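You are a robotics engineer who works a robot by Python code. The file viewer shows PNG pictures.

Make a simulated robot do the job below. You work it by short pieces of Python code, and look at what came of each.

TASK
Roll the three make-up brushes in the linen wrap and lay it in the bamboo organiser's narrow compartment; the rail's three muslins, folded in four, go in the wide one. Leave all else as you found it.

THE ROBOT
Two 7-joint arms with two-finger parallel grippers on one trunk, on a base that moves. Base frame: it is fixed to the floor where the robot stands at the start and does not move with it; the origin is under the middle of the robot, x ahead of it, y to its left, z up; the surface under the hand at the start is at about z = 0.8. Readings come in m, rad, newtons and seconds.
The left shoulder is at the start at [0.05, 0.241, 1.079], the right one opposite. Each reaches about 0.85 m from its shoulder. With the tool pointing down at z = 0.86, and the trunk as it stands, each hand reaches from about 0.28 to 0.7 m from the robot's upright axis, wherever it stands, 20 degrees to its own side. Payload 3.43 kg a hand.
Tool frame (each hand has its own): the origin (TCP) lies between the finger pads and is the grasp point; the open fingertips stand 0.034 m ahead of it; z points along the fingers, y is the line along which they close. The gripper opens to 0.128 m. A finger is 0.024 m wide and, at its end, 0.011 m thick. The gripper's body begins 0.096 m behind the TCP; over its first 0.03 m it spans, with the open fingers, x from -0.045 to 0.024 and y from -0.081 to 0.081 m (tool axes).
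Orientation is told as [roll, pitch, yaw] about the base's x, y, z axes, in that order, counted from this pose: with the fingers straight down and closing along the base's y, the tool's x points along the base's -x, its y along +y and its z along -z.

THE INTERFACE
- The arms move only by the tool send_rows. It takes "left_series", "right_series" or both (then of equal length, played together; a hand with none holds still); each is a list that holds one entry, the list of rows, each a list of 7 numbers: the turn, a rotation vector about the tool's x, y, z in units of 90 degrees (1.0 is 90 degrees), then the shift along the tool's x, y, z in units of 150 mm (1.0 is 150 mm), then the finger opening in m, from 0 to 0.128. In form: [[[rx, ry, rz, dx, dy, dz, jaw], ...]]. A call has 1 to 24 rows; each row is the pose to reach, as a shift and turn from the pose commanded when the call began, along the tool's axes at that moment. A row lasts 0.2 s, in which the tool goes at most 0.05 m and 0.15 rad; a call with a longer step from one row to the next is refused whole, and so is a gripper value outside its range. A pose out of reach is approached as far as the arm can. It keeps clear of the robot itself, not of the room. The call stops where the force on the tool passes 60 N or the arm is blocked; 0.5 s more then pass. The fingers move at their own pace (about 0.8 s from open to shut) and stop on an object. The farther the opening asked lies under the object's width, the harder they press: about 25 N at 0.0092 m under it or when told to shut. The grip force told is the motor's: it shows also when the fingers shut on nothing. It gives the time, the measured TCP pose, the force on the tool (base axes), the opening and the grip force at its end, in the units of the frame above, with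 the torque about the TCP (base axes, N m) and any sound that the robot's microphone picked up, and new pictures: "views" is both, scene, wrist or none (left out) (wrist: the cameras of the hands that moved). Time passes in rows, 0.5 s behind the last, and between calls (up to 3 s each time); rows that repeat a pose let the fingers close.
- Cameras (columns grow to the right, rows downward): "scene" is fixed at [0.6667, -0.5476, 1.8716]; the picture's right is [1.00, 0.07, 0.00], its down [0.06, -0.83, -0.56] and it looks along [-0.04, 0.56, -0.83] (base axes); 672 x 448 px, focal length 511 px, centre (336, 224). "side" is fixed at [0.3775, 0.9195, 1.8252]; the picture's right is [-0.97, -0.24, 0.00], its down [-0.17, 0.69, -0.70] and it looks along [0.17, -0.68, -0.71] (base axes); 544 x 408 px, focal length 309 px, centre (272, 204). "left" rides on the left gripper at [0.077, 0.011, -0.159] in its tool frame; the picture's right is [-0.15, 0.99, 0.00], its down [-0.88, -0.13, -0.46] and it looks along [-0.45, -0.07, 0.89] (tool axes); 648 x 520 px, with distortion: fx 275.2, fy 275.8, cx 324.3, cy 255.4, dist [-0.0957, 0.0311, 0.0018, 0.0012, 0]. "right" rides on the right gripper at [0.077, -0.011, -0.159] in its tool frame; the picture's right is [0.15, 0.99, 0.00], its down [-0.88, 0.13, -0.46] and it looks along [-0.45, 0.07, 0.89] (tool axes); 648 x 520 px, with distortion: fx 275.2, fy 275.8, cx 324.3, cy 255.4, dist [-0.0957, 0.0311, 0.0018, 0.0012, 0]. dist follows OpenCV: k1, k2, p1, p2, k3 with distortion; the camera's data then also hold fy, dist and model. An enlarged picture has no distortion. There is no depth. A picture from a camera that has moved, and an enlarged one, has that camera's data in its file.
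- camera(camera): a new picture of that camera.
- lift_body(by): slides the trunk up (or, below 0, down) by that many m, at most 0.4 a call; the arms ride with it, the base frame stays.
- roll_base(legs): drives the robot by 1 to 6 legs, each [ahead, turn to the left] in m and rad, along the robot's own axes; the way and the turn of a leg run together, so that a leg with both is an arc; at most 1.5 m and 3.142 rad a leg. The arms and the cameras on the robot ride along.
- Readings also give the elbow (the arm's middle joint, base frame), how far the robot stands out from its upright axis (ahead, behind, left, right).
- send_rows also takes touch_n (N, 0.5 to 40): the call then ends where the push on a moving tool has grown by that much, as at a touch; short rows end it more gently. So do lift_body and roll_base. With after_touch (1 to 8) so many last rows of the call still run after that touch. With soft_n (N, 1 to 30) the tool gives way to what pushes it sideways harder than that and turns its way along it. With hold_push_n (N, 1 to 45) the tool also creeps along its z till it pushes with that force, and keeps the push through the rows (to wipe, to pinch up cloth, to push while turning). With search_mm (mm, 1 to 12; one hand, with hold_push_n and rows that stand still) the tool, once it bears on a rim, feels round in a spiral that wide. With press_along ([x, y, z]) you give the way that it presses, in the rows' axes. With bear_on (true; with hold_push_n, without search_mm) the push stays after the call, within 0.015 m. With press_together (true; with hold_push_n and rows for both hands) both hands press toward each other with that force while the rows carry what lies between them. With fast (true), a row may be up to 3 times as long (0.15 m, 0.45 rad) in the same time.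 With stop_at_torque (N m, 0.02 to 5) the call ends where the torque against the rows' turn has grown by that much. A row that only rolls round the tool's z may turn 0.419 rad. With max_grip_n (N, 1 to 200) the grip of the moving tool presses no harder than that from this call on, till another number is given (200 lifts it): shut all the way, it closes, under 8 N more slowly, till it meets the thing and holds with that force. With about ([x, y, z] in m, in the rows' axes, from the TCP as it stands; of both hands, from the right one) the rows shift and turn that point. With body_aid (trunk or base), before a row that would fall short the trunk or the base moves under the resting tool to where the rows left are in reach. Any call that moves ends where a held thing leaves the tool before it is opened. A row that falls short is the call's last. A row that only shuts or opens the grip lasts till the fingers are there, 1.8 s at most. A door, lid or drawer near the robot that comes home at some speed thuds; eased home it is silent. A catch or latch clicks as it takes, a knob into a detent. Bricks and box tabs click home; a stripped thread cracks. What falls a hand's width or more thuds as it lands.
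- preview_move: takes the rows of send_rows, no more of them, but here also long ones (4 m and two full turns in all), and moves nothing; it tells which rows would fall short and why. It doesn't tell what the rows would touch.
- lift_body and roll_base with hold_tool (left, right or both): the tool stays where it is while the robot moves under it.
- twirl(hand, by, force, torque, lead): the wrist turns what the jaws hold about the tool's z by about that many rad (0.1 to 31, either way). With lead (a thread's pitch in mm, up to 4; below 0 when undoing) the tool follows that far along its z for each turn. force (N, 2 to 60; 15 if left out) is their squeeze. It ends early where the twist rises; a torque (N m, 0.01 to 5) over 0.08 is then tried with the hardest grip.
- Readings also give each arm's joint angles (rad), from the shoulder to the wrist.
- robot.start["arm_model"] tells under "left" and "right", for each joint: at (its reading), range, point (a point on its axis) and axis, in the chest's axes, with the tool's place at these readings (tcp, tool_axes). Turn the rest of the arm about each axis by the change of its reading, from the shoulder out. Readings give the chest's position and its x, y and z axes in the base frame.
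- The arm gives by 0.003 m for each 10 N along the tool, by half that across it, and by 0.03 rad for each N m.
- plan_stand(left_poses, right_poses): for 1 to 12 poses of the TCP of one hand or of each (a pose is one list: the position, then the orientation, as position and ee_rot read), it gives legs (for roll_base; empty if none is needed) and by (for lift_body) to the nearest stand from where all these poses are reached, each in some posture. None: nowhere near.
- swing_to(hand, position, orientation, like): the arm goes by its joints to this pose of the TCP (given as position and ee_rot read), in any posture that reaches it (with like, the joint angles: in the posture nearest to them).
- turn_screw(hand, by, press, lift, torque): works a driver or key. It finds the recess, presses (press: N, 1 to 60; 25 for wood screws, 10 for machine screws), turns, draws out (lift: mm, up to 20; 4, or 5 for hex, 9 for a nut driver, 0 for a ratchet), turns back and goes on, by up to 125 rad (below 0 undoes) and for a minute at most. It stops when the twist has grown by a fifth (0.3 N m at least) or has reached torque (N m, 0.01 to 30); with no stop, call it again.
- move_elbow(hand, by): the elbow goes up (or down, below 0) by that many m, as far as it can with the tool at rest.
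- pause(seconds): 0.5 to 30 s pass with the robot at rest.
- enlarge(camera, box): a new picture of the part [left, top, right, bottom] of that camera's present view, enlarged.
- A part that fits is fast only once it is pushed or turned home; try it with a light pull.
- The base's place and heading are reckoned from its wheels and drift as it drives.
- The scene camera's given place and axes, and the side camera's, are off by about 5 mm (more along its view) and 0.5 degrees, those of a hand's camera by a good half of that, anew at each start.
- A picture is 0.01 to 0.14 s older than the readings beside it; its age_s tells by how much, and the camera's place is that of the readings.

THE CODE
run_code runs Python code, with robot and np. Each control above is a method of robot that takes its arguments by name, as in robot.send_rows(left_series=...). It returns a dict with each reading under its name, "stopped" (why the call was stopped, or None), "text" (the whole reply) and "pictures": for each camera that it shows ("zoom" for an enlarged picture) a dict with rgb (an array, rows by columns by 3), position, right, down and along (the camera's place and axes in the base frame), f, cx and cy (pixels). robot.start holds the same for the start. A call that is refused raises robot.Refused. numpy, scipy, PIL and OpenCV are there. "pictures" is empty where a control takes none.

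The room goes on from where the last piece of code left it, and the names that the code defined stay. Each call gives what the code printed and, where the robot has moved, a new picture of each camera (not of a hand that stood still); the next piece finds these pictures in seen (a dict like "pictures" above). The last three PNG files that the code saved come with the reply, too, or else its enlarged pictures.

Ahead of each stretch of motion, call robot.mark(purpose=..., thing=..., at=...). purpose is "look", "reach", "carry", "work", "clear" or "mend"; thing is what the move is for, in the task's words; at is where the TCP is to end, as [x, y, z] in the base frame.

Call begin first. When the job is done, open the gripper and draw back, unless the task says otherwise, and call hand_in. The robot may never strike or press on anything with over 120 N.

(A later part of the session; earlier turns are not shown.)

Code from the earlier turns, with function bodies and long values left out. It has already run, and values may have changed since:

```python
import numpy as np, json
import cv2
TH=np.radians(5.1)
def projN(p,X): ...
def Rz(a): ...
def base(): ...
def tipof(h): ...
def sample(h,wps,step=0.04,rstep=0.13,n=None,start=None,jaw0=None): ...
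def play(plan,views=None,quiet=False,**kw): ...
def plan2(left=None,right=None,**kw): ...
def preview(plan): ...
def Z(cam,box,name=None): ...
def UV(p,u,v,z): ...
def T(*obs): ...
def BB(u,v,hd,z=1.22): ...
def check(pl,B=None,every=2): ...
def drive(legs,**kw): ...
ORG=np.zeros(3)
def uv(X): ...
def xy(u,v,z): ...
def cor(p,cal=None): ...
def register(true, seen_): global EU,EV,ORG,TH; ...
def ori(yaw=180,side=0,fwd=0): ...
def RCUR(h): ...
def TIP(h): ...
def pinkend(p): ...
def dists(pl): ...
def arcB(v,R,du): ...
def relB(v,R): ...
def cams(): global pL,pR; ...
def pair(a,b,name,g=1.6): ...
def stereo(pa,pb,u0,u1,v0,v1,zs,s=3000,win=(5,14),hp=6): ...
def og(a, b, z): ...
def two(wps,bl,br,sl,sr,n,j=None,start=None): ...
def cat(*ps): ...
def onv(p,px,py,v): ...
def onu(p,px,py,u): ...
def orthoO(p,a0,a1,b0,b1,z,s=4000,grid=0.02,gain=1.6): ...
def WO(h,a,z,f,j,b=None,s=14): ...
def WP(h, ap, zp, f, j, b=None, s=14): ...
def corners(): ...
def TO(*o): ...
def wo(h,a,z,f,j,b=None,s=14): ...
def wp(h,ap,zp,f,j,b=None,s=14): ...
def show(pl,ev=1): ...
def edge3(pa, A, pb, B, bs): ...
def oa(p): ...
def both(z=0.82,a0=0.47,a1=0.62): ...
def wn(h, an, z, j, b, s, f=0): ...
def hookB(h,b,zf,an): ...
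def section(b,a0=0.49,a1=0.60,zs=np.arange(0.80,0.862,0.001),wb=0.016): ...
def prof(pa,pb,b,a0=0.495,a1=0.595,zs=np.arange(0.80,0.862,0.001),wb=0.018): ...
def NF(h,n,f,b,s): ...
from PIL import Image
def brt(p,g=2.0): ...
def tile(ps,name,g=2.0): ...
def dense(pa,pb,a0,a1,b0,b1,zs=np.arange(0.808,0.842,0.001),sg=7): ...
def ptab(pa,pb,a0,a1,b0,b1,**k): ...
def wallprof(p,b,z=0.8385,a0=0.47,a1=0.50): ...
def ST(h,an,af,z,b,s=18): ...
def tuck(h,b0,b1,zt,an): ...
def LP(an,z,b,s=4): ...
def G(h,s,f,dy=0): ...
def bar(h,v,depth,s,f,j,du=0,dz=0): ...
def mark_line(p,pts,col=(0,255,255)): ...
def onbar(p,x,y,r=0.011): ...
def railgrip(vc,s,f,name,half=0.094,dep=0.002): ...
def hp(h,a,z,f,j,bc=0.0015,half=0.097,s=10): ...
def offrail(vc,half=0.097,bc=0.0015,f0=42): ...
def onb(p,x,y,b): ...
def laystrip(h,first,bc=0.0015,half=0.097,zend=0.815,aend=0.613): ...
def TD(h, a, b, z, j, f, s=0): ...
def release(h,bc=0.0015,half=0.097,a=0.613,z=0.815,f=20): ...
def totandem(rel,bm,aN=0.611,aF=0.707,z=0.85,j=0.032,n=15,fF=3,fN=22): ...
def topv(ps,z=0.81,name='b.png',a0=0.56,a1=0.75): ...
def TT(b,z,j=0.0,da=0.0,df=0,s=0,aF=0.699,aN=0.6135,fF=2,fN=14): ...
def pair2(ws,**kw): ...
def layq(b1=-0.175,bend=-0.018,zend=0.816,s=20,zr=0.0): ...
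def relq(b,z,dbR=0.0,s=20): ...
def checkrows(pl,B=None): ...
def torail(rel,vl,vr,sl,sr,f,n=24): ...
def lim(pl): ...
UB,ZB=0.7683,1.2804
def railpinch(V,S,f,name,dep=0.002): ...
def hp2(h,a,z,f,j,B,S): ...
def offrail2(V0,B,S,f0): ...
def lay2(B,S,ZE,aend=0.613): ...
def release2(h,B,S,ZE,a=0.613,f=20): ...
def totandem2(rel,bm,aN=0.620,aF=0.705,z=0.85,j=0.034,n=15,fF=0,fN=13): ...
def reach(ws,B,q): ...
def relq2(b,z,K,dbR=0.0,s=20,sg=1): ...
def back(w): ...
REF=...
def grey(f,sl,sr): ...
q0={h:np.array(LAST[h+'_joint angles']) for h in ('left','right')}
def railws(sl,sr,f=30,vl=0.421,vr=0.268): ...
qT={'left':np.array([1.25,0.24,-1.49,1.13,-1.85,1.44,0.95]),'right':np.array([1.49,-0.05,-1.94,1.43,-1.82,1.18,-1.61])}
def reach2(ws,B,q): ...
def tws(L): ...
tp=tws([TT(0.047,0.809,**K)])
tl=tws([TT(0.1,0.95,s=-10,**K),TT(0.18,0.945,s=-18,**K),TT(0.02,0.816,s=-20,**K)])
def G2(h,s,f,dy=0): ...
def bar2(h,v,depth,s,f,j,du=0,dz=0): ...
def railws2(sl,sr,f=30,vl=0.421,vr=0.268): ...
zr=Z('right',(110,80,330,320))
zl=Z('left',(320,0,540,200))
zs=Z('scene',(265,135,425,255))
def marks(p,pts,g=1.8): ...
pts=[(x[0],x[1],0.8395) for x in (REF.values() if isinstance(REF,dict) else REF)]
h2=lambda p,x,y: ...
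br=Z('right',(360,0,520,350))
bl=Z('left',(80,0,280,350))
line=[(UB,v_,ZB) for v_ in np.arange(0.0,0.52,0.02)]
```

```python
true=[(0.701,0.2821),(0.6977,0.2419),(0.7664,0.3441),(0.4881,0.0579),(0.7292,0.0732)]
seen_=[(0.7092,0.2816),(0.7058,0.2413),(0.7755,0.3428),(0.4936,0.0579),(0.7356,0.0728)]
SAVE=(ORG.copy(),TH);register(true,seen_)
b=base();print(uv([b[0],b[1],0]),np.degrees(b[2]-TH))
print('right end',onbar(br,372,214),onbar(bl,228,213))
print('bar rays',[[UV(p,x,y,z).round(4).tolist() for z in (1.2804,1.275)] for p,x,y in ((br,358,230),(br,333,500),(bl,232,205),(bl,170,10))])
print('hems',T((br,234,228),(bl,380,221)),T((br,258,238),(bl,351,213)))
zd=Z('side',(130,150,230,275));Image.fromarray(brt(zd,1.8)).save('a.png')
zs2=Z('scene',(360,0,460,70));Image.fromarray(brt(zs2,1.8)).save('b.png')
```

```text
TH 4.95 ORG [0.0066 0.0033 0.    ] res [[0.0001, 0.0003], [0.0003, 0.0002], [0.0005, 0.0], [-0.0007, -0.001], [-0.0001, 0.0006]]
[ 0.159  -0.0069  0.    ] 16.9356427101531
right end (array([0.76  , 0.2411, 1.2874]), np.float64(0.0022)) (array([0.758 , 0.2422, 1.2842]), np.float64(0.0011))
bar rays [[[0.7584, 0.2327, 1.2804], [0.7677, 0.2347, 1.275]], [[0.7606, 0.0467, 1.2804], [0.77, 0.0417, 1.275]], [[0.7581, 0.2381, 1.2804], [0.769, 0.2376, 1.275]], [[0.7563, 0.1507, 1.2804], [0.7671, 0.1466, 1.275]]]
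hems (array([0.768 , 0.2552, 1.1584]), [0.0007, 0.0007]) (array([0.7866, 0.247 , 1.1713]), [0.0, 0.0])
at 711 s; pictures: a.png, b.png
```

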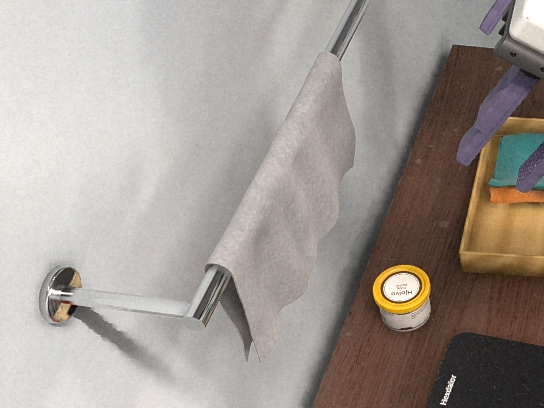

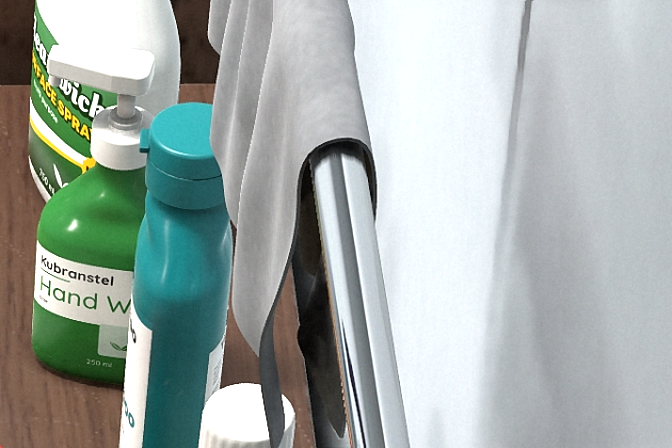

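```python
UB0,ZB0=UB,ZB
UB,ZB=0.763,1.279
V={'left':0.418,'right':0.265};S={'left':-3,'right':25};f=30
print(tipof('left'),tipof('right'))
wl=[((0.665,0.365,1.305),G2('left',0,31),0.042),bar2('left',V['left'],-0.04,S['left'],f,0.042)]
wr=[((0.675,0.200,1.300),G2('right',22,31),0.042),bar2('right',V['right'],-0.04,S['right'],f,0.042)]
pl=plan2(wl,wr,step=0.035);lim(pl);check(pl);checkrows(pl);preview(pl)
print(reach2({h:[bar2(h,V[h],d,S[h],f,0.04) for d in (-0.04,0.002)] for h in V},base(),q0))
```

```text
[0.6052 0.3183 1.2509] [0.6236 0.1578 1.2495]
max rot 0.056 step 0.031
N 7 clr 0.021 musl 0.003 -0.000 err 0.000 0.000 margin 0.41 0.35 {'left': [2.16, 0.31, -1.59, 0.57, -1.44, 1.6, -1.57], 'right': [2.16, -0.06, -1.51, 0.76, -1.44, 1.39, -0.51]}
0:21/107/115 1:26/89/94 2:31/68/70 3:35/44/43 4:37/20/17 5:39/4/-1 6:39/3/-0
every row is in reach
l e0.000 m0.40 el0.57 | r e0.000 m0.29 el0.68 clr 0.025
at 711 s; pictures: scene, side
```

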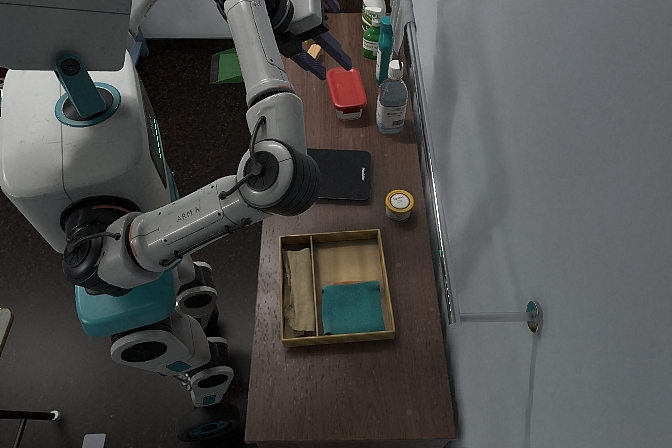

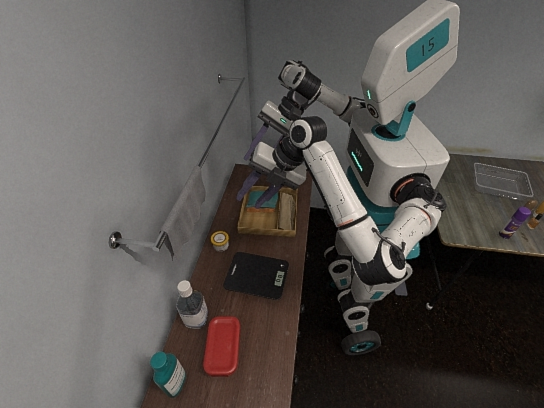

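```python
robot.mark(purpose='reach',thing='grey muslin',at=[float(x) for x in pl['right'][-1][0]])
r=play(pl)
cams()
br2=Z('right',(230,0,430,350));bl2=Z('left',(220,0,420,350))
line=[(UB,v_,ZB) for v_ in np.arange(0.0,0.54,0.02)]
Image.fromarray(mark_line(br2,line)).save('a.png');Image.fromarray(mark_line(bl2,line)).save('b.png')
```

```text
t 713.4 stopped None
  left tip [0.7436 0.4148 1.3135] rot [-29.8  -2.5  96.2] F [1.0, -0.4, 1.4] w 0.0426 g 0.1 q [ 2.06  0.29 -1.22  0.56 -1.78  1.7  -1.58]
  right tip [0.7452 0.2479 1.3104] rot [ 32.7  21.4 -71.9] F [1.9, -2.1, -2.1] w 0.0431 g 0.0 q [ 2.07 -0.07 -1.3   0.76 -1.66  1.48 -0.51]
   ["left joints allow a turn about the tool's z of: [1.396, -4.538]", "right joints allow a turn about the tool's z of: [3.491, -2.443]", 'stops so far: 2']
at 713 s; pictures: scene, right, left, side, a.png, b.png
```

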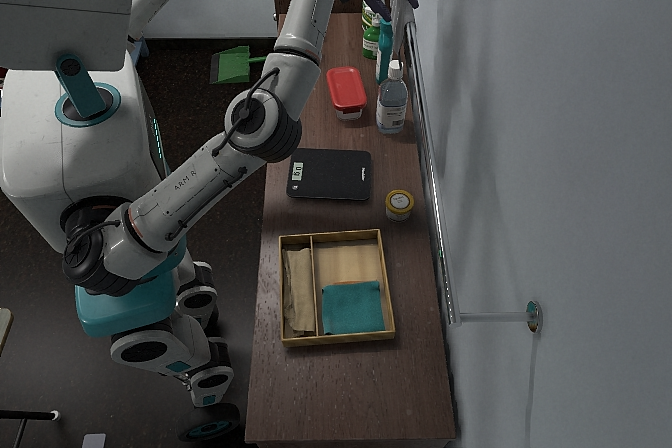

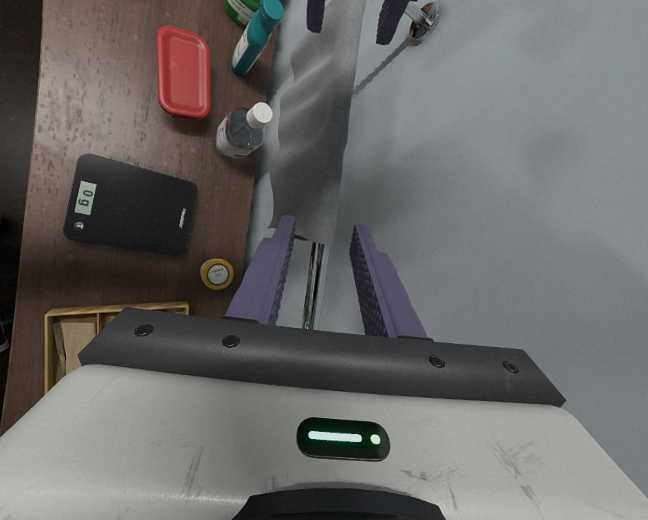

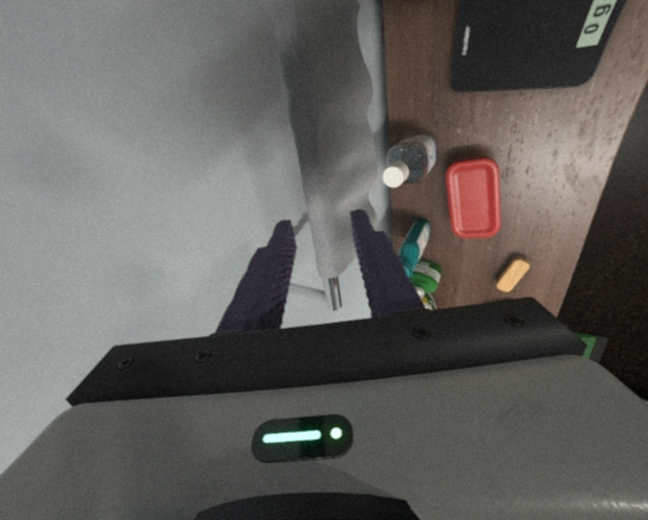

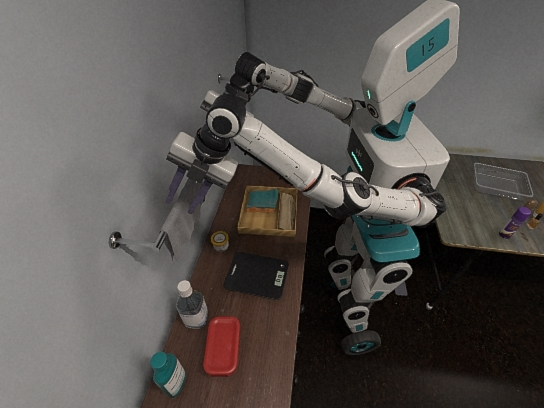

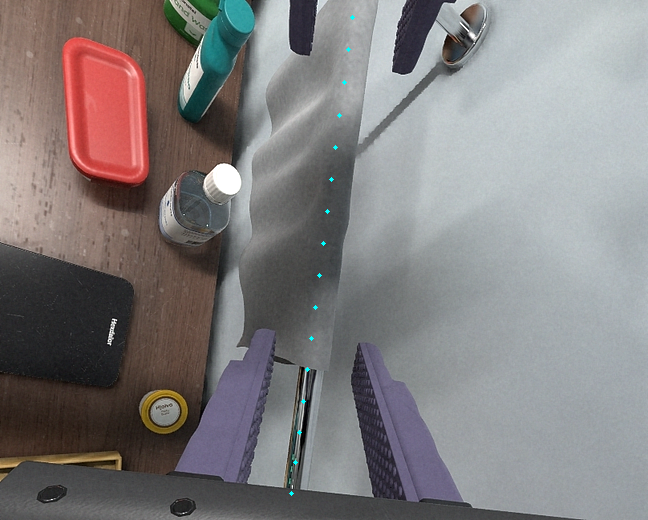

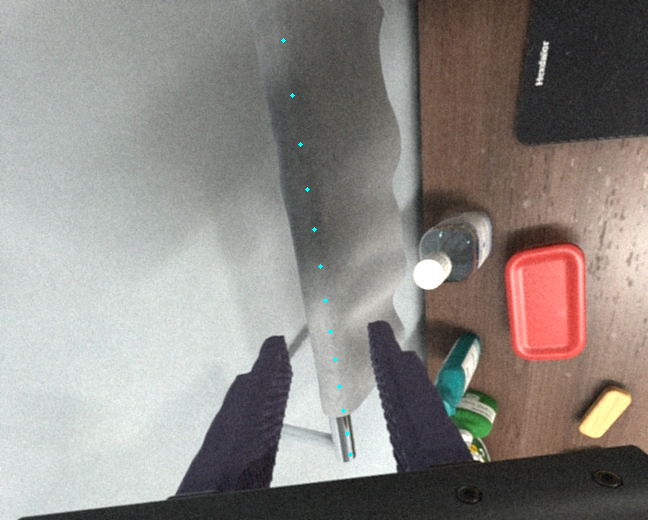

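```python
br3=Z('right',(275,205,365,335));bl3=Z('left',(290,230,380,320))
line=[(UB,v_,ZB) for v_ in np.arange(0.0,0.54,0.01)]
Image.fromarray(np.hstack([mark_line(br3,line),mark_line(bl3,line)])).save('a.png')
zs3=Z('scene',(380,0,440,60));Image.fromarray(brt(zs3,1.5)).save('b.png')
zd3=Z('side',(145,205,205,270));Image.fromarray(brt(zd3,1.8)).save('c.png')
```

```text
at 713 s; pictures: a.png, b.png, c.png
```

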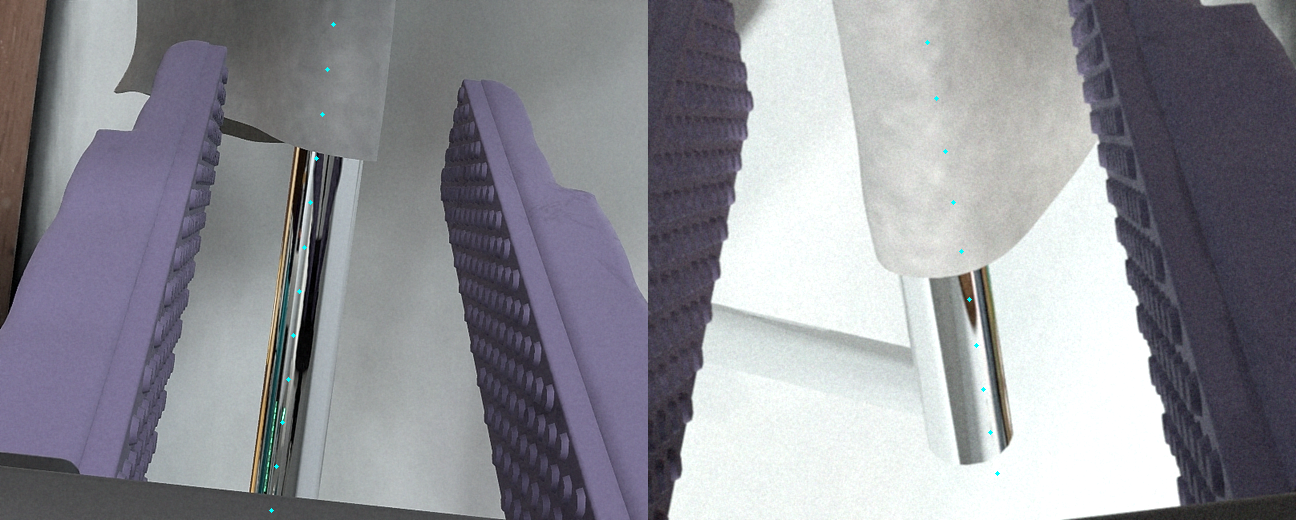

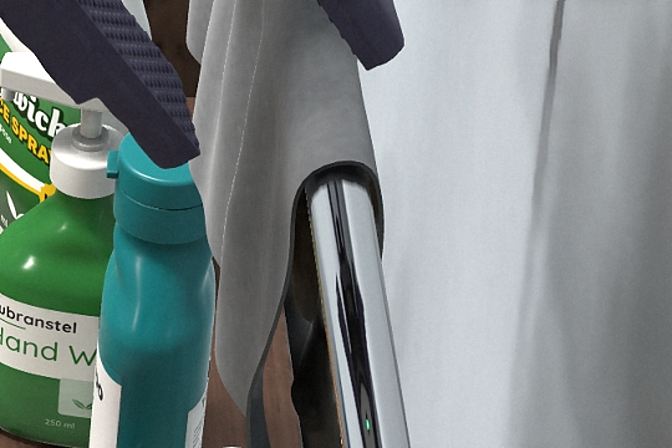

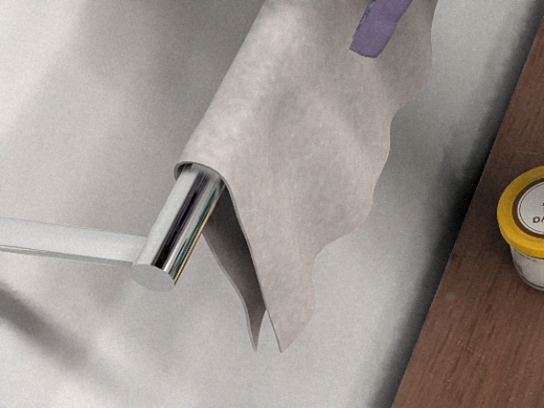

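```python
def ray(p,x,y): a=UV(p,x,y,1.3);b=UV(p,x,y,1.26);return a,b
def inter(r1,r2):
    (a,b),(c,d)=r1,r2;t=(c[0]-a[0])/((b[0]-a[0])-(d[0]-c[0]));return (a+(b-a)*t).round(4),(c+(d-c)*t).round(4)
print(inter(ray(br,358,230),ray(br3,321.5,200)));print(inter(ray(br,345,370),ray(br3,288,480)));print(inter(ray(bl,232,205),ray(bl3,301.5,300)))
print('at z1.28',UV(br3,321.5,200,1.28),UV(br3,288,480,1.28),UV(bl3,301.5,300,1.28),UV(bl3,320.5,420,1.28))
print('dia',UV(br3,287,200,1.278)-UV(br3,356,200,1.278))
print('ends',onbar(br3,330,154),onbar(bl3,295,277))
print('hem R front',T((br,234,228),(br3,115,92)),T((br,234,228),(zs3,246,415)))
print('hem L',UV(zd3,281,352,1.16),UV(zd3,255,352,1.16),UV(zd3,281,352,1.17),UV(zd3,255,352,1.17), 'top',UV(zd3,195,163,1.29))
```

```text
Traceback (most recent call last):
  File "code384", line 1, in ray
    def ray(p,x,y): a=UV(p,x,y,1.3);b=UV(p,x,y,1.26);return a,b
                      ~~^^^^^^^^^^^
  File "code15", line 83, in UV
    def UV(p,u,v,z): return uv(onz(cor(p),u,v,z))
                                   ~~~^^^
  File "code136", line 7, in cor
    q=_cor0(p,cal)
  File "code10", line 11, in cor
    U,_,Vt=np.linalg.svd(M);M=U@Vt
           ~~~~~~~~~~~~~^^^
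RecursionError: maximum recursion depth exceeded
at 713 s; pictures: none, as the robot has not moved
```

```python
import linecache,re
L=linecache.cache['code4'][2];i=[k for k,l in enumerate(L) if l.startswith('def ray(')][0];j=i+1
while L[j].startswith(' '): j+=1
src=''.join(L[i:j]);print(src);exec(src)
def ray2_(p,x,y): return UV(p,x,y,1.3),UV(p,x,y,1.26)
print(inter(ray2_(br,358,230),ray2_(br3,321.5,200)));print(inter(ray2_(br,345,370),ray2_(br3,288,480)));print(inter(ray2_(bl,232,205),ray2_(bl3,301.5,300)))
print('at z1.28',UV(br3,321.5,200,1.28),UV(br3,288,480,1.28),UV(bl3,301.5,300,1.28),UV(bl3,320.5,420,1.28))
print('dia',UV(br3,287,200,1.278)-UV(br3,356,200,1.278))
print('ends',onbar(br3,330,154),onbar(bl3,295,277))
print('hem R front',T((br,234,228),(br3,115,92)),T((br,234,228),(zs3,246,415)))
print('hem L',UV(zd3,281,352,1.16),UV(zd3,255,352,1.16),UV(zd3,281,352,1.17),UV(zd3,255,352,1.17), 'top',UV(zd3,195,163,1.29))
```

```text
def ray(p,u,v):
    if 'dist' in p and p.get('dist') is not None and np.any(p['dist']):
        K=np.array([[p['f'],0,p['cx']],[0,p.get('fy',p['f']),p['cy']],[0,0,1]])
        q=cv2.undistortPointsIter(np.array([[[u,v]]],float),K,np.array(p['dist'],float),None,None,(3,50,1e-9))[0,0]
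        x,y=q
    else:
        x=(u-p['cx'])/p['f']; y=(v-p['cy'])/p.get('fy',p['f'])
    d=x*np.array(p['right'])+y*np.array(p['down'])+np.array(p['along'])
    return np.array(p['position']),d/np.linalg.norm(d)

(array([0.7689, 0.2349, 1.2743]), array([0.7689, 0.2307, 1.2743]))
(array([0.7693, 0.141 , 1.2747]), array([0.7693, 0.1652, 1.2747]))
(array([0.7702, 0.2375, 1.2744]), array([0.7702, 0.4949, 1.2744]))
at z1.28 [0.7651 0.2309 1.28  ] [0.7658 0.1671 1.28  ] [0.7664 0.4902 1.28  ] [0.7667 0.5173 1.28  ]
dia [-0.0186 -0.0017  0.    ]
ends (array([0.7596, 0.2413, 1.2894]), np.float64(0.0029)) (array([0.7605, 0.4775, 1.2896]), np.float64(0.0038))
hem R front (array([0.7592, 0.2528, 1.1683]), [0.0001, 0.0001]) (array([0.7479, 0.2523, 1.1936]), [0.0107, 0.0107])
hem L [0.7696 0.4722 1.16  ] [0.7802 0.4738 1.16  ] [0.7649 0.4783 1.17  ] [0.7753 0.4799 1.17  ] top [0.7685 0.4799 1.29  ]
at 713 s; pictures: none, as the robot has not moved
```

```python
UB,ZB=0.7690,1.2752
V={'left':0.4185,'right':0.2645}
bar_old=bar;bar=bar2
plx={h:sample(h,[bar(h,V[h],-0.02,S[h],f,0.038),bar(h,V[h],0.002,S[h],f,0.034)],n=4) for h in V};lim(plx);preview(plx)
r=railpinch(V,S,f,'grey muslin')
br4=Z('right',(240,130,400,330));bl4=Z('left',(240,130,400,330))
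tile([br4,bl4],'a.png',1.7)
```

```text
max rot 0.000 step 0.016
every row is in reach
t 715.2 stopped None
  left tip [0.7693 0.4179 1.273 ] rot [-29.9  -2.5  96.4] F [-1.0, -0.4, 1.6] w 0.0184 g 24.7 q [ 1.98  0.28 -1.23  0.54 -1.79  1.62 -1.58]
  right tip [0.7686 0.2646 1.2725] rot [ 32.3  21.3 -72.1] F [-0.7, -3.1, -1.4] w 0.0184 g 25.0 q [ 2.   -0.12 -1.33  0.66 -1.69  1.4  -0.56]
   ["left joints allow a turn about the tool's z of: [1.396, -4.538]", "right joints allow a turn about the tool's z of: [3.491, -2.443]", 'stops so far: 2']
t 717.9 stopped None
  left tip [0.7603 0.416  1.2905] rot [-30.2  -2.6  96.2] F [-0.2, 0.2, 1.1] w 0.0088 g 24.7 q [ 2.01  0.28 -1.23  0.55 -1.79  1.65 -1.58]
  right tip [0.7604 0.2556 1.2938] rot [ 33.1  21.6 -71.8] F [1.7, -1.3, 4.6] w 0.0028 g 24.7 q [ 2.04 -0.09 -1.32  0.71 -1.68  1.43 -0.54]
   ["left joints allow a turn about the tool's z of: [1.396, -4.538]", "right joints allow a turn about the tool's z of: [3.491, -2.443]", 'stops so far: 2']
at 719 s; pictures: scene, right, left, side, a.png
```

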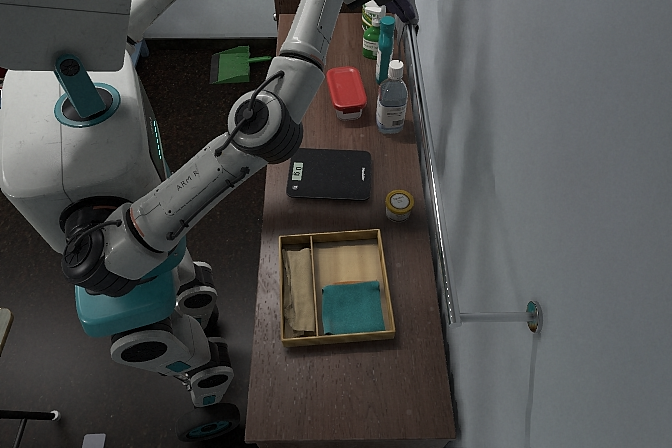

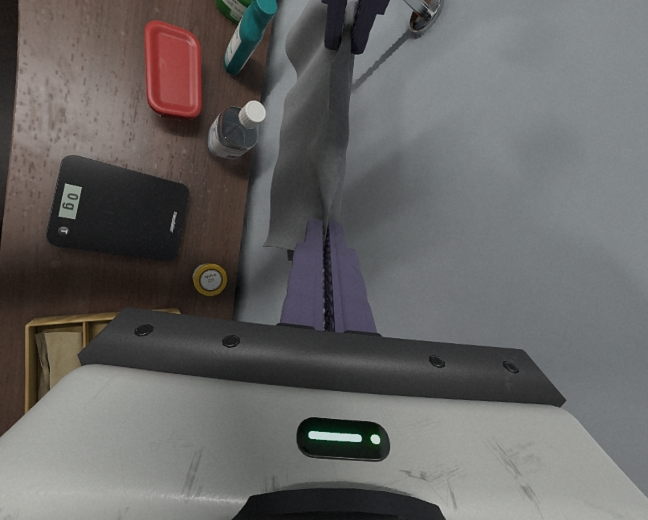

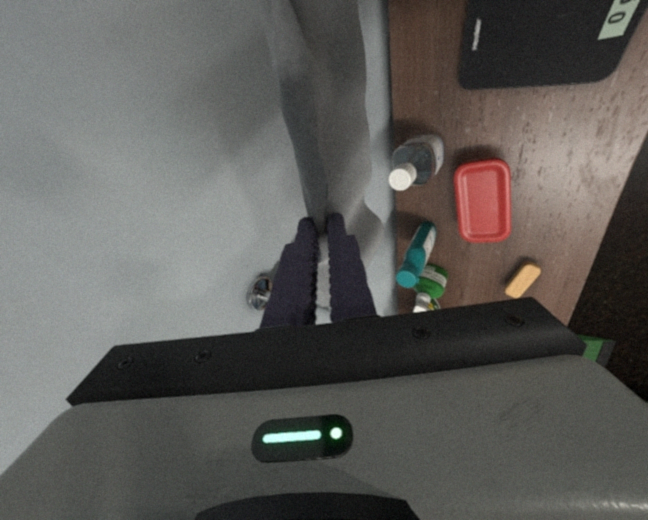

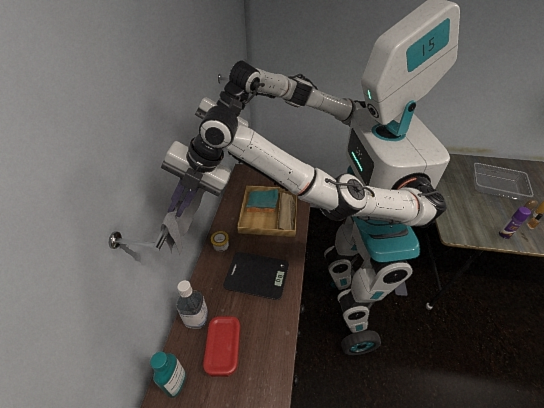

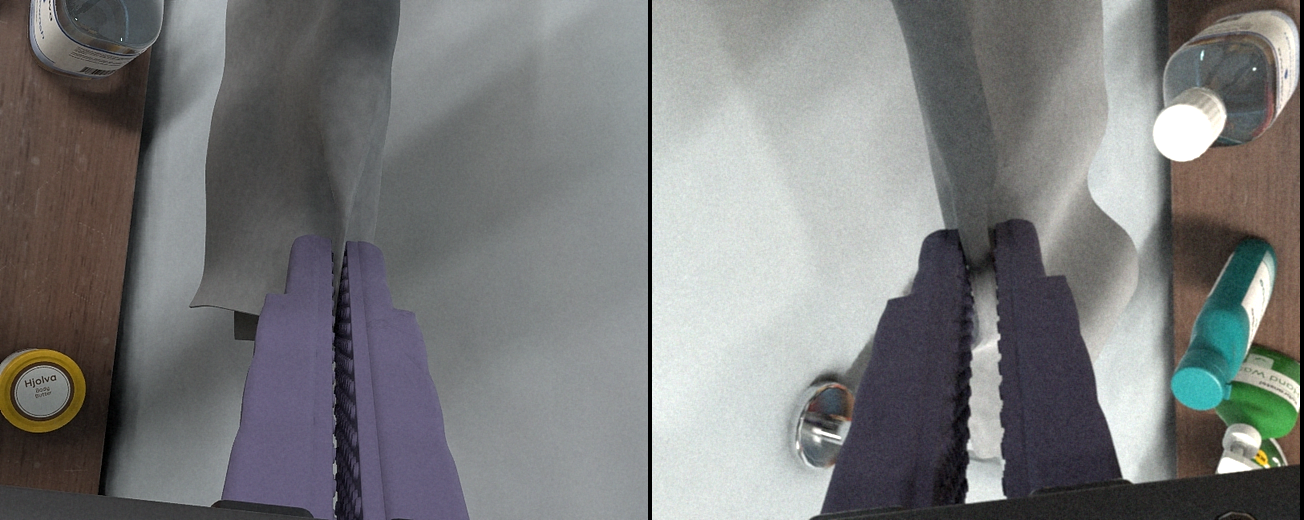

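```python
r=robot.camera(camera='left');print({k:r[k] for k in r if 'gripper' in k or 'force' in k})
z1=Z('right',(300,0,400,90));z2=Z('left',(280,180,370,290));z3=Z('side',(150,180,215,260))
tile([z1,z2],'a.png',2.0);Image.fromarray(brt(z3,2)).save('b.png')
```

```text
{}
at 719 s; pictures: a.png, b.png
```

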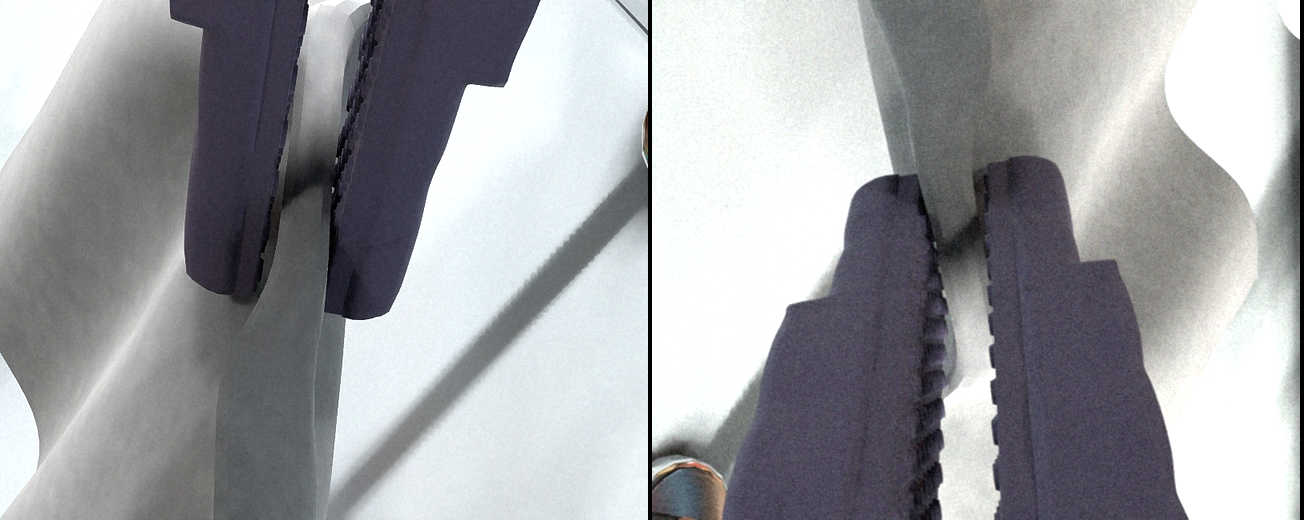

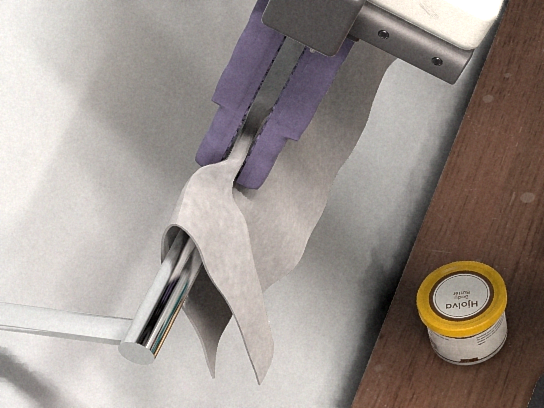

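```python
st=uv([base()[0],base()[1],0])[:2];print(st)
for hd in (-8,-11,-14,-17):
    Bx=BB(*st,hd)
    print(hd,'pinch',reach2(tp,Bx,qT),'\n   place',reach2(tl,Bx,qT))
HD=-13.0;dH=HD-np.degrees(base()[2]-TH);print(dH)
def turned(w,ang):
    t,R,j=w;c=np.r_[st,0];M=Rz(np.radians(ang));return (tuple(M@(np.array(t)-c)+c),M@R,j)
vl,vr=0.416,0.2605
def pairat(u_,vm,z_,f_,yaw,sl=-3,sr=25,sep=0.153):
    M=Rz(np.radians(yaw));o={}
    for h,sg,s_ in (('left',1,sl),('right',-1,sr)):
        o[h]=(tuple(np.array([u_,vm,z_])+M@np.array([0,sg*sep/2,0])),M@G2(h,s_,f_),0.0)
    return o
ws=[pairat(0.742,0.338,1.326,33,0,sep=0.156),pairat(0.705,0.335,1.372,41,0,sep=0.155),pairat(0.660,0.325,1.362,41,5),pairat(0.615,0.305,1.28,36,16,-1,23),pairat(0.592,0.285,1.17,31,27,1,21)]
pl1=pair2(ws,step=0.032);lim(pl1);MV=(0.6,0.61);check(pl1);checkrows(pl1);preview(pl1)
print('after turn',{h:np.round(turned(ws[-1][h],dH)[0],3) for h in V})
```

```text
[ 0.1585 -0.0076]
-8 pinch l e0.000 m0.64 el1.15 | r e0.000 m0.48 el1.53 clr -0.017 
   place l e0.000 m0.11 el0.41 | r e0.000 m0.36 el1.51 clr -0.017
-11 pinch l e0.000 m0.67 el1.23 | r e0.000 m0.41 el1.47 clr -0.017 
   place l e0.000 m0.25 el0.62 | r e0.000 m0.29 el1.45 clr -0.017
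-14 pinch l e0.000 m0.67 el1.31 | r e0.000 m0.35 el1.41 clr -0.017 
   place l e0.000 m0.36 el0.76 | r e0.000 m0.23 el1.40 clr -0.017
-17 pinch l e0.000 m0.67 el1.38 | r e0.000 m0.29 el1.36 clr -0.017 
   place l e0.000 m0.35 el0.88 | r e0.000 m0.17 el1.34 clr -0.017
-29.9356427101531
max rot 0.073 step 0.031
N 13 clr 0.023 musl 0.170 0.329 err 0.000 0.000 margin 0.38 0.30 {'left': [2.18, 0.91, -1.65, 2.05, -1.57, 1.6, -0.28], 'right': [1.95, 0.34, -1.49, 1.67, -1.55, 1.19, -0.43]}
0:30/170/329 1:27/175/329 2:26/184/333 3:22/194/340 4:24/207/348 5:26/220/356 6:25/230/362 7:25/242/367 8:25/255/373 9:24/267/378 10:24/279/382 11:23/289/385 12:23/292/387
every row is in reach
after turn {'left': array([0.684, 0.106, 1.17 ]), 'right': array([ 0.676, -0.047,  1.17 ])}
at 719 s; pictures: scene, side
```

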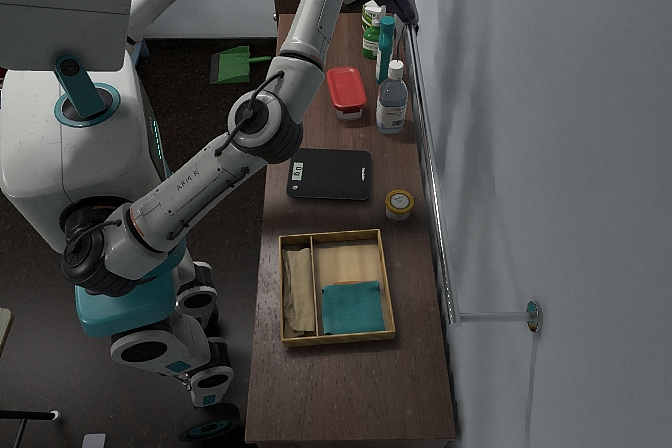

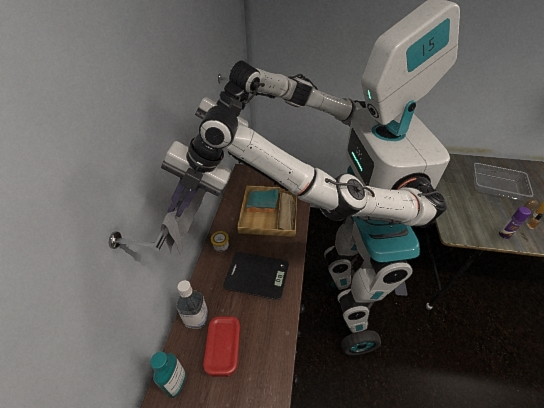

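```python
ws=[pairat(0.742,0.338,1.326,33,0,sep=0.156),pairat(0.705,0.335,1.372,41,0,sep=0.155),pairat(0.660,0.323,1.362,41,5),pairat(0.622,0.29,1.27,36,17,-1,23,sep=0.152),pairat(0.612,0.25,1.12,30,31,2,20,sep=0.151)]
pl1=pair2(ws,step=0.03);lim(pl1);check(pl1)
robot.mark(purpose='carry',thing='grey muslin',at=[float(x) for x in pl1['right'][-1][0]])
r=play(pl1)
z3=Z('side',(160,150,300,290));Image.fromarray(brt(z3,2)).save('b.png')
```

```text
max rot 0.067 step 0.028
N 16 clr 0.021 musl 0.170 0.329 err 0.000 0.000 margin 0.40 0.30 {'left': [2.1, 0.78, -1.71, 2.08, -1.65, 1.54, -0.06], 'right': [1.82, 0.45, -1.49, 1.73, -1.59, 1.15, -0.57]}
t 723.2 stopped None
  left tip [0.5736 0.3145 1.1199] rot [-30.1   1.6 124.8] F [0.1, 0.1, 1.8] w 0.0086 g 25.3 q [ 1.78  0.77 -1.35  2.08 -1.78  1.77 -0.09]
  right tip [0.6511 0.1844 1.12  ] rot [ 31.5  17.4 -44.1] F [1.2, -2.3, -1.1] w 0.0028 g 25.3 q [ 1.7   0.44 -1.35  1.73 -1.67  1.26 -0.57]
   ["left joints allow a turn about the tool's z of: [2.967, -3.142]", "right joints allow a turn about the tool's z of: [3.84, -2.443]", 'stops so far: 2']
at 724 s; pictures: scene, right, left, side, b.png
```

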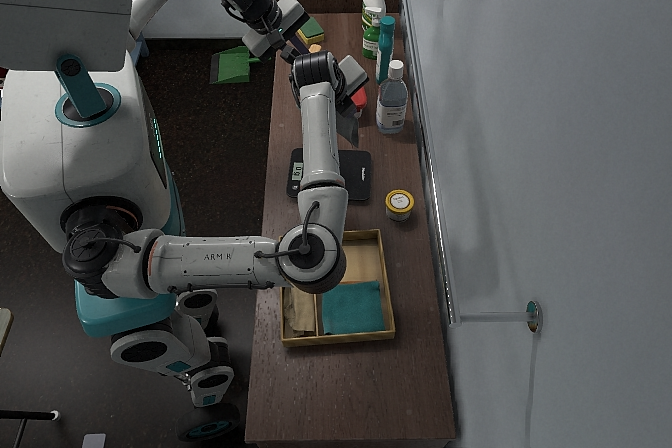

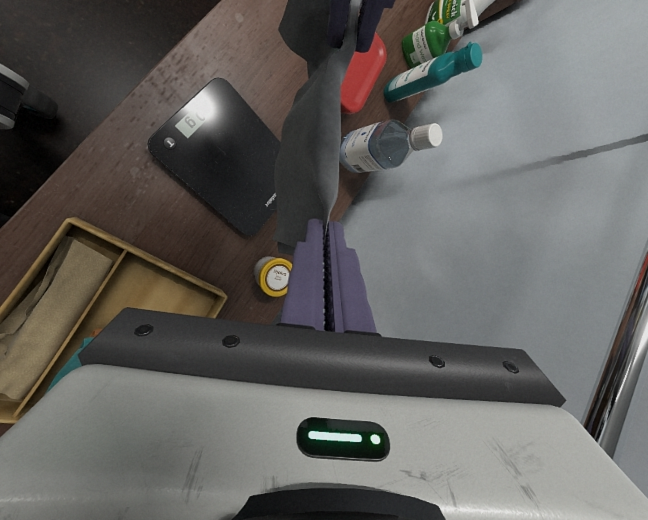

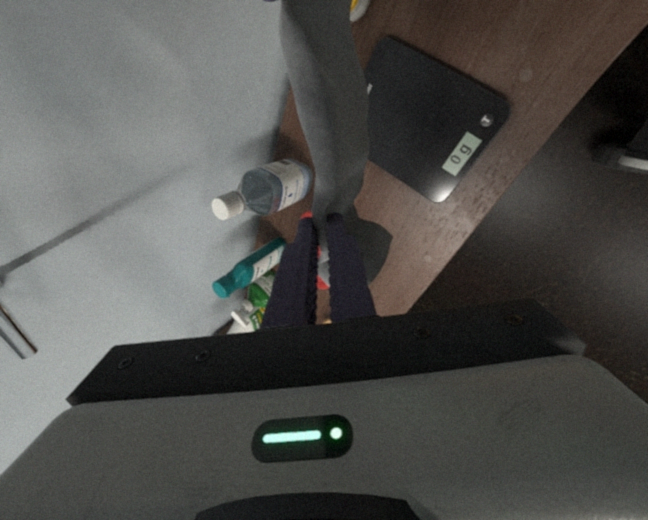

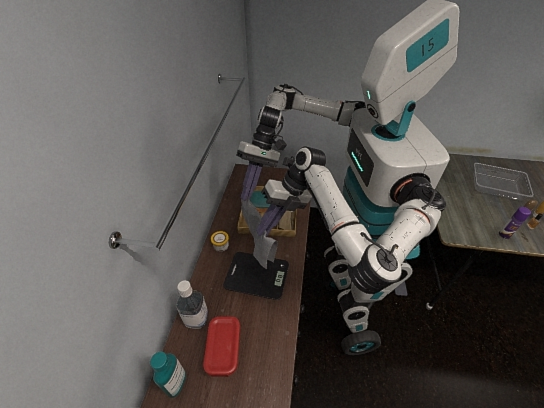

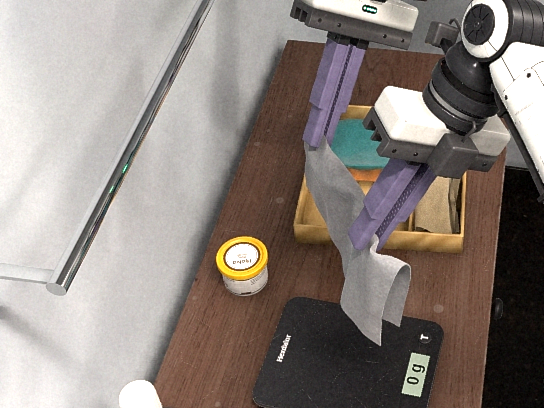

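```python
robot.mark(purpose='carry',thing='grey muslin',at=[float(x) for x in xy(0.68,-0.09,1.15)])
r=drive([(0,-30.5)])
cams()
pts=[(x[0],x[1],0.8395) for x in REF.values()]
z1=Z('right',(120,140,340,400));z2=Z('left',(310,0,540,260))
for p,n in ((z1,'a.png'),(z2,'b.png')):
    im=marks(p,pts);Image.fromarray(cv2.resize(im,None,fx=2,fy=2,interpolation=cv2.INTER_CUBIC)).save(n)
```

```text
t 725.6 stopped None
  left tip [0.6798 0.0599 1.1198] rot [-30.1   1.6  94.3] F [0.2, 0.0, 0.2] w 0.0086 g 24.8 q [ 1.78  0.77 -1.34  2.08 -1.78  1.77 -0.09]
  right tip [ 0.6801 -0.0906  1.1201] rot [ 31.4  17.3 -74.5] F [-0.7, -2.0, -1.6] w 0.0028 g 25.3 q [ 1.7   0.44 -1.35  1.73 -1.67  1.26 -0.57]
   ['stops so far: 2']
base [ 0.159 -0.007] heading -13.4 : [0.54, 0.28, 0.51, 0.42]
c
at 727 s; pictures: scene, right, left, side, a.png, b.png
```

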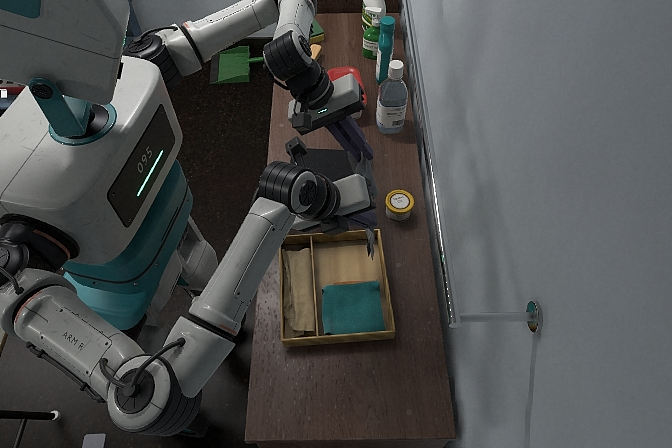

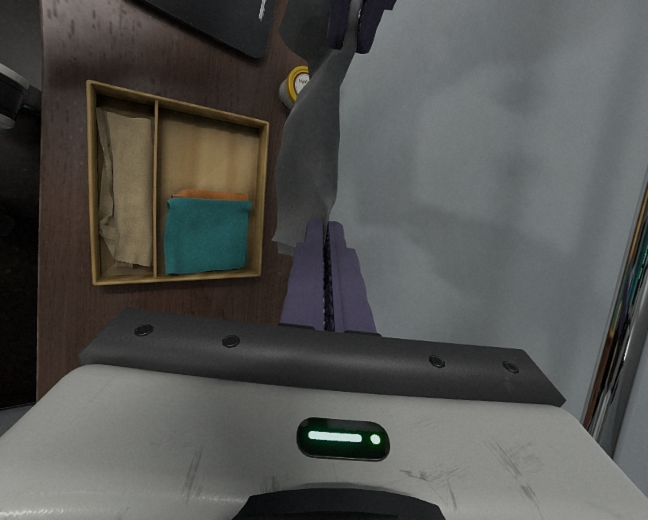

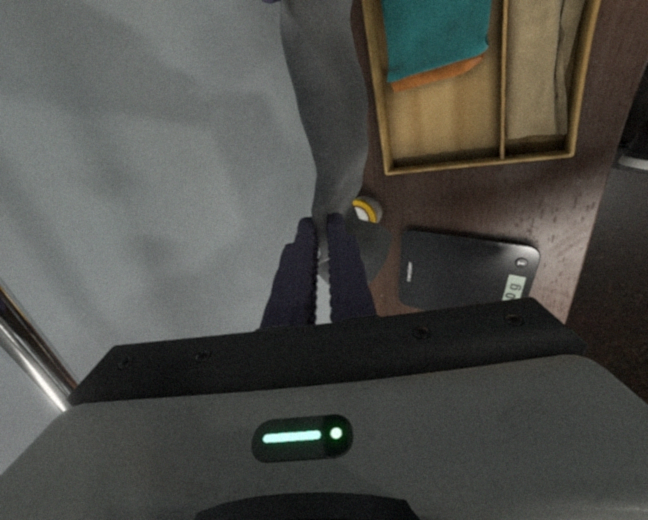

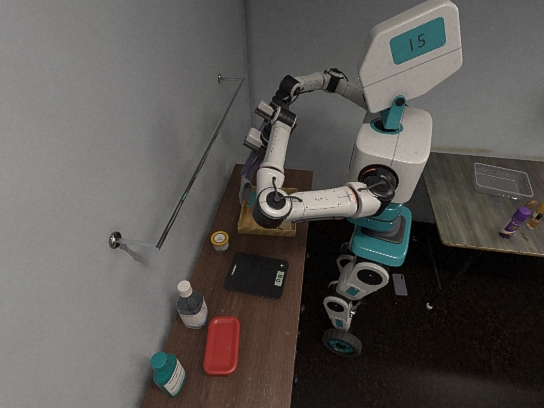

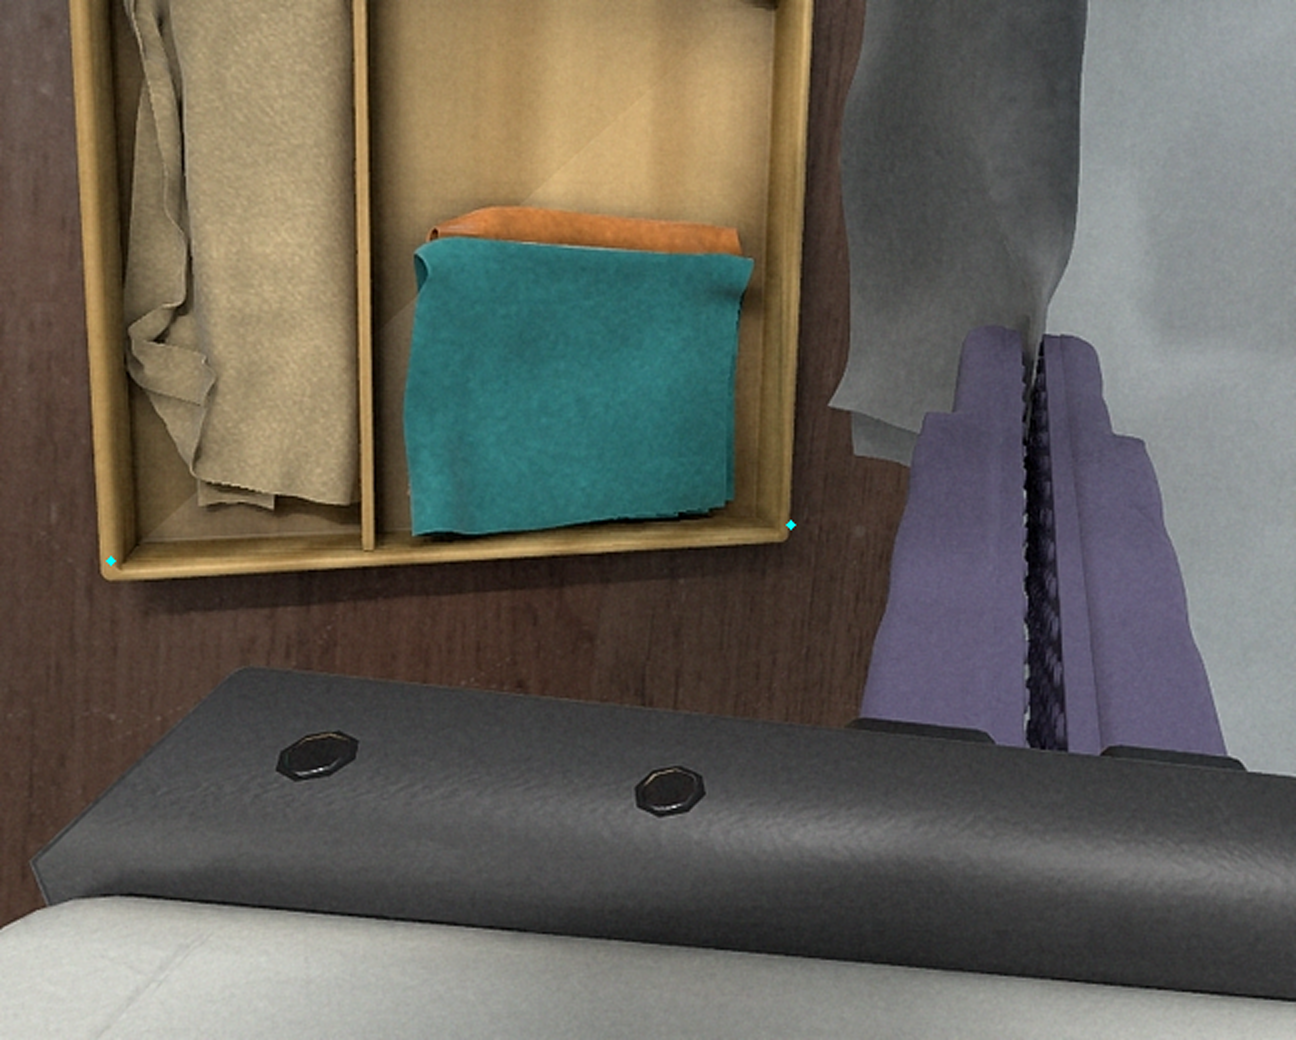

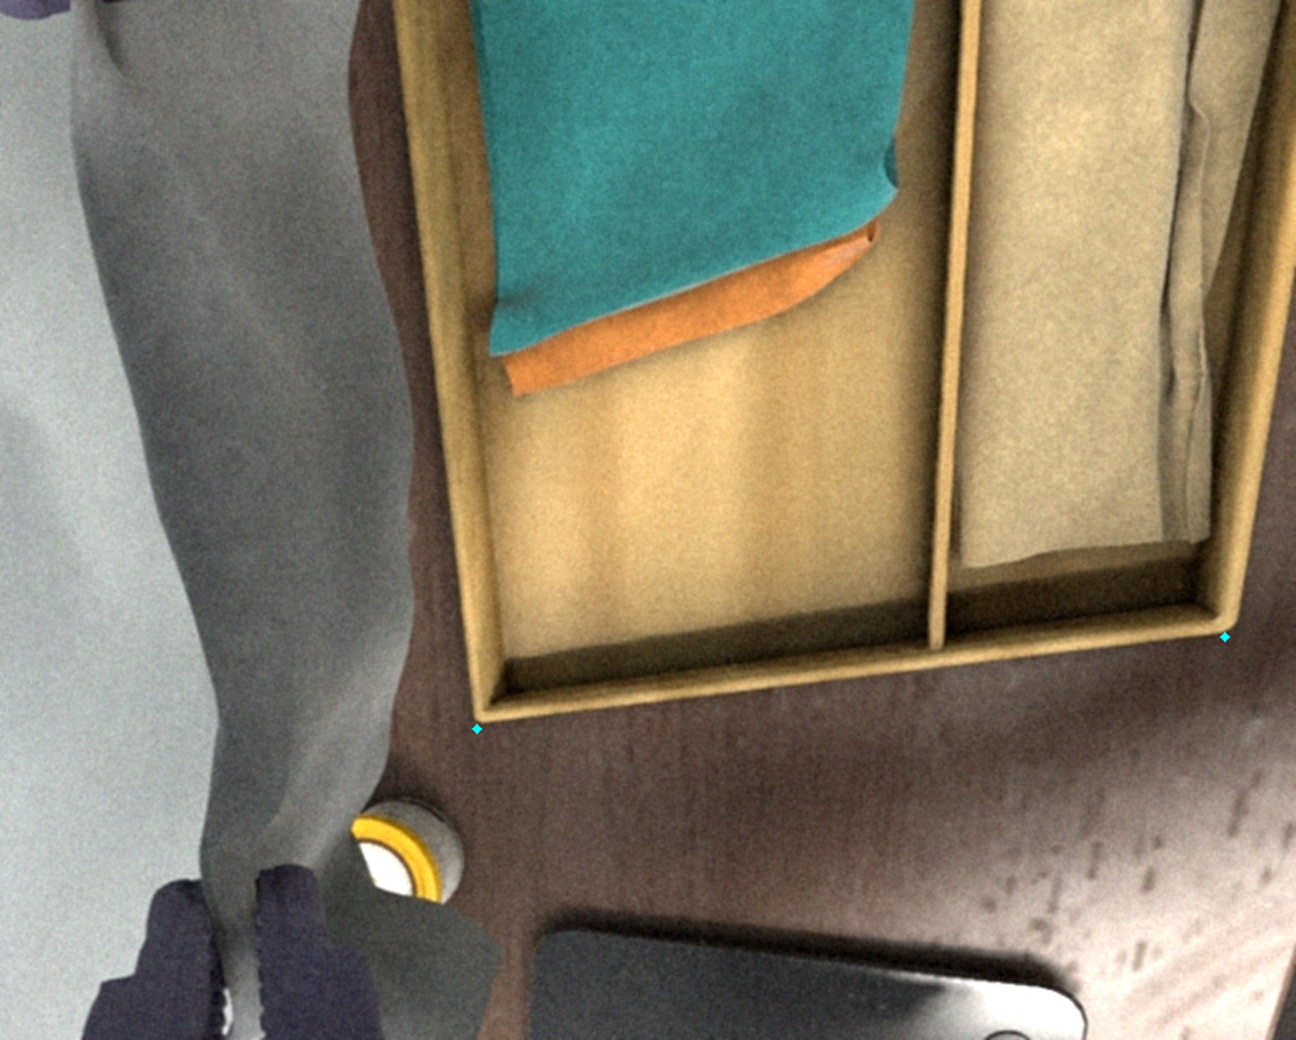

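```python
z3=Z('right',(70,60,290,230));im=marks(z3,pts);Image.fromarray(cv2.resize(im,None,fx=2,fy=2,interpolation=cv2.INTER_CUBIC)).save('a.png')
print('NR',UV(z1,51,290.5,0.8395),'FR',UV(z1,395,270.5,0.8395),'FL',UV(z2,237.5,361.5,0.8395),'NL',UV(z2,619,315.5,0.8395))
print({k:oa(v_) for k,v_ in REF.items()})
```

```text
NR [ 0.5039 -0.2049  0.8395] FR [ 0.7476 -0.1888  0.8395] FL [0.7289 0.0753 0.8395] NL [0.4855 0.0583 0.8395]
{'NR': (0.4961, -0.1244, 0.8395), 'NL': (0.4989, 0.1332, 0.8395), 'FL': (0.7392, 0.1324, 0.8412), 'FR': (0.7376, -0.1266, 0.8395)}
at 727 s; pictures: a.png
```

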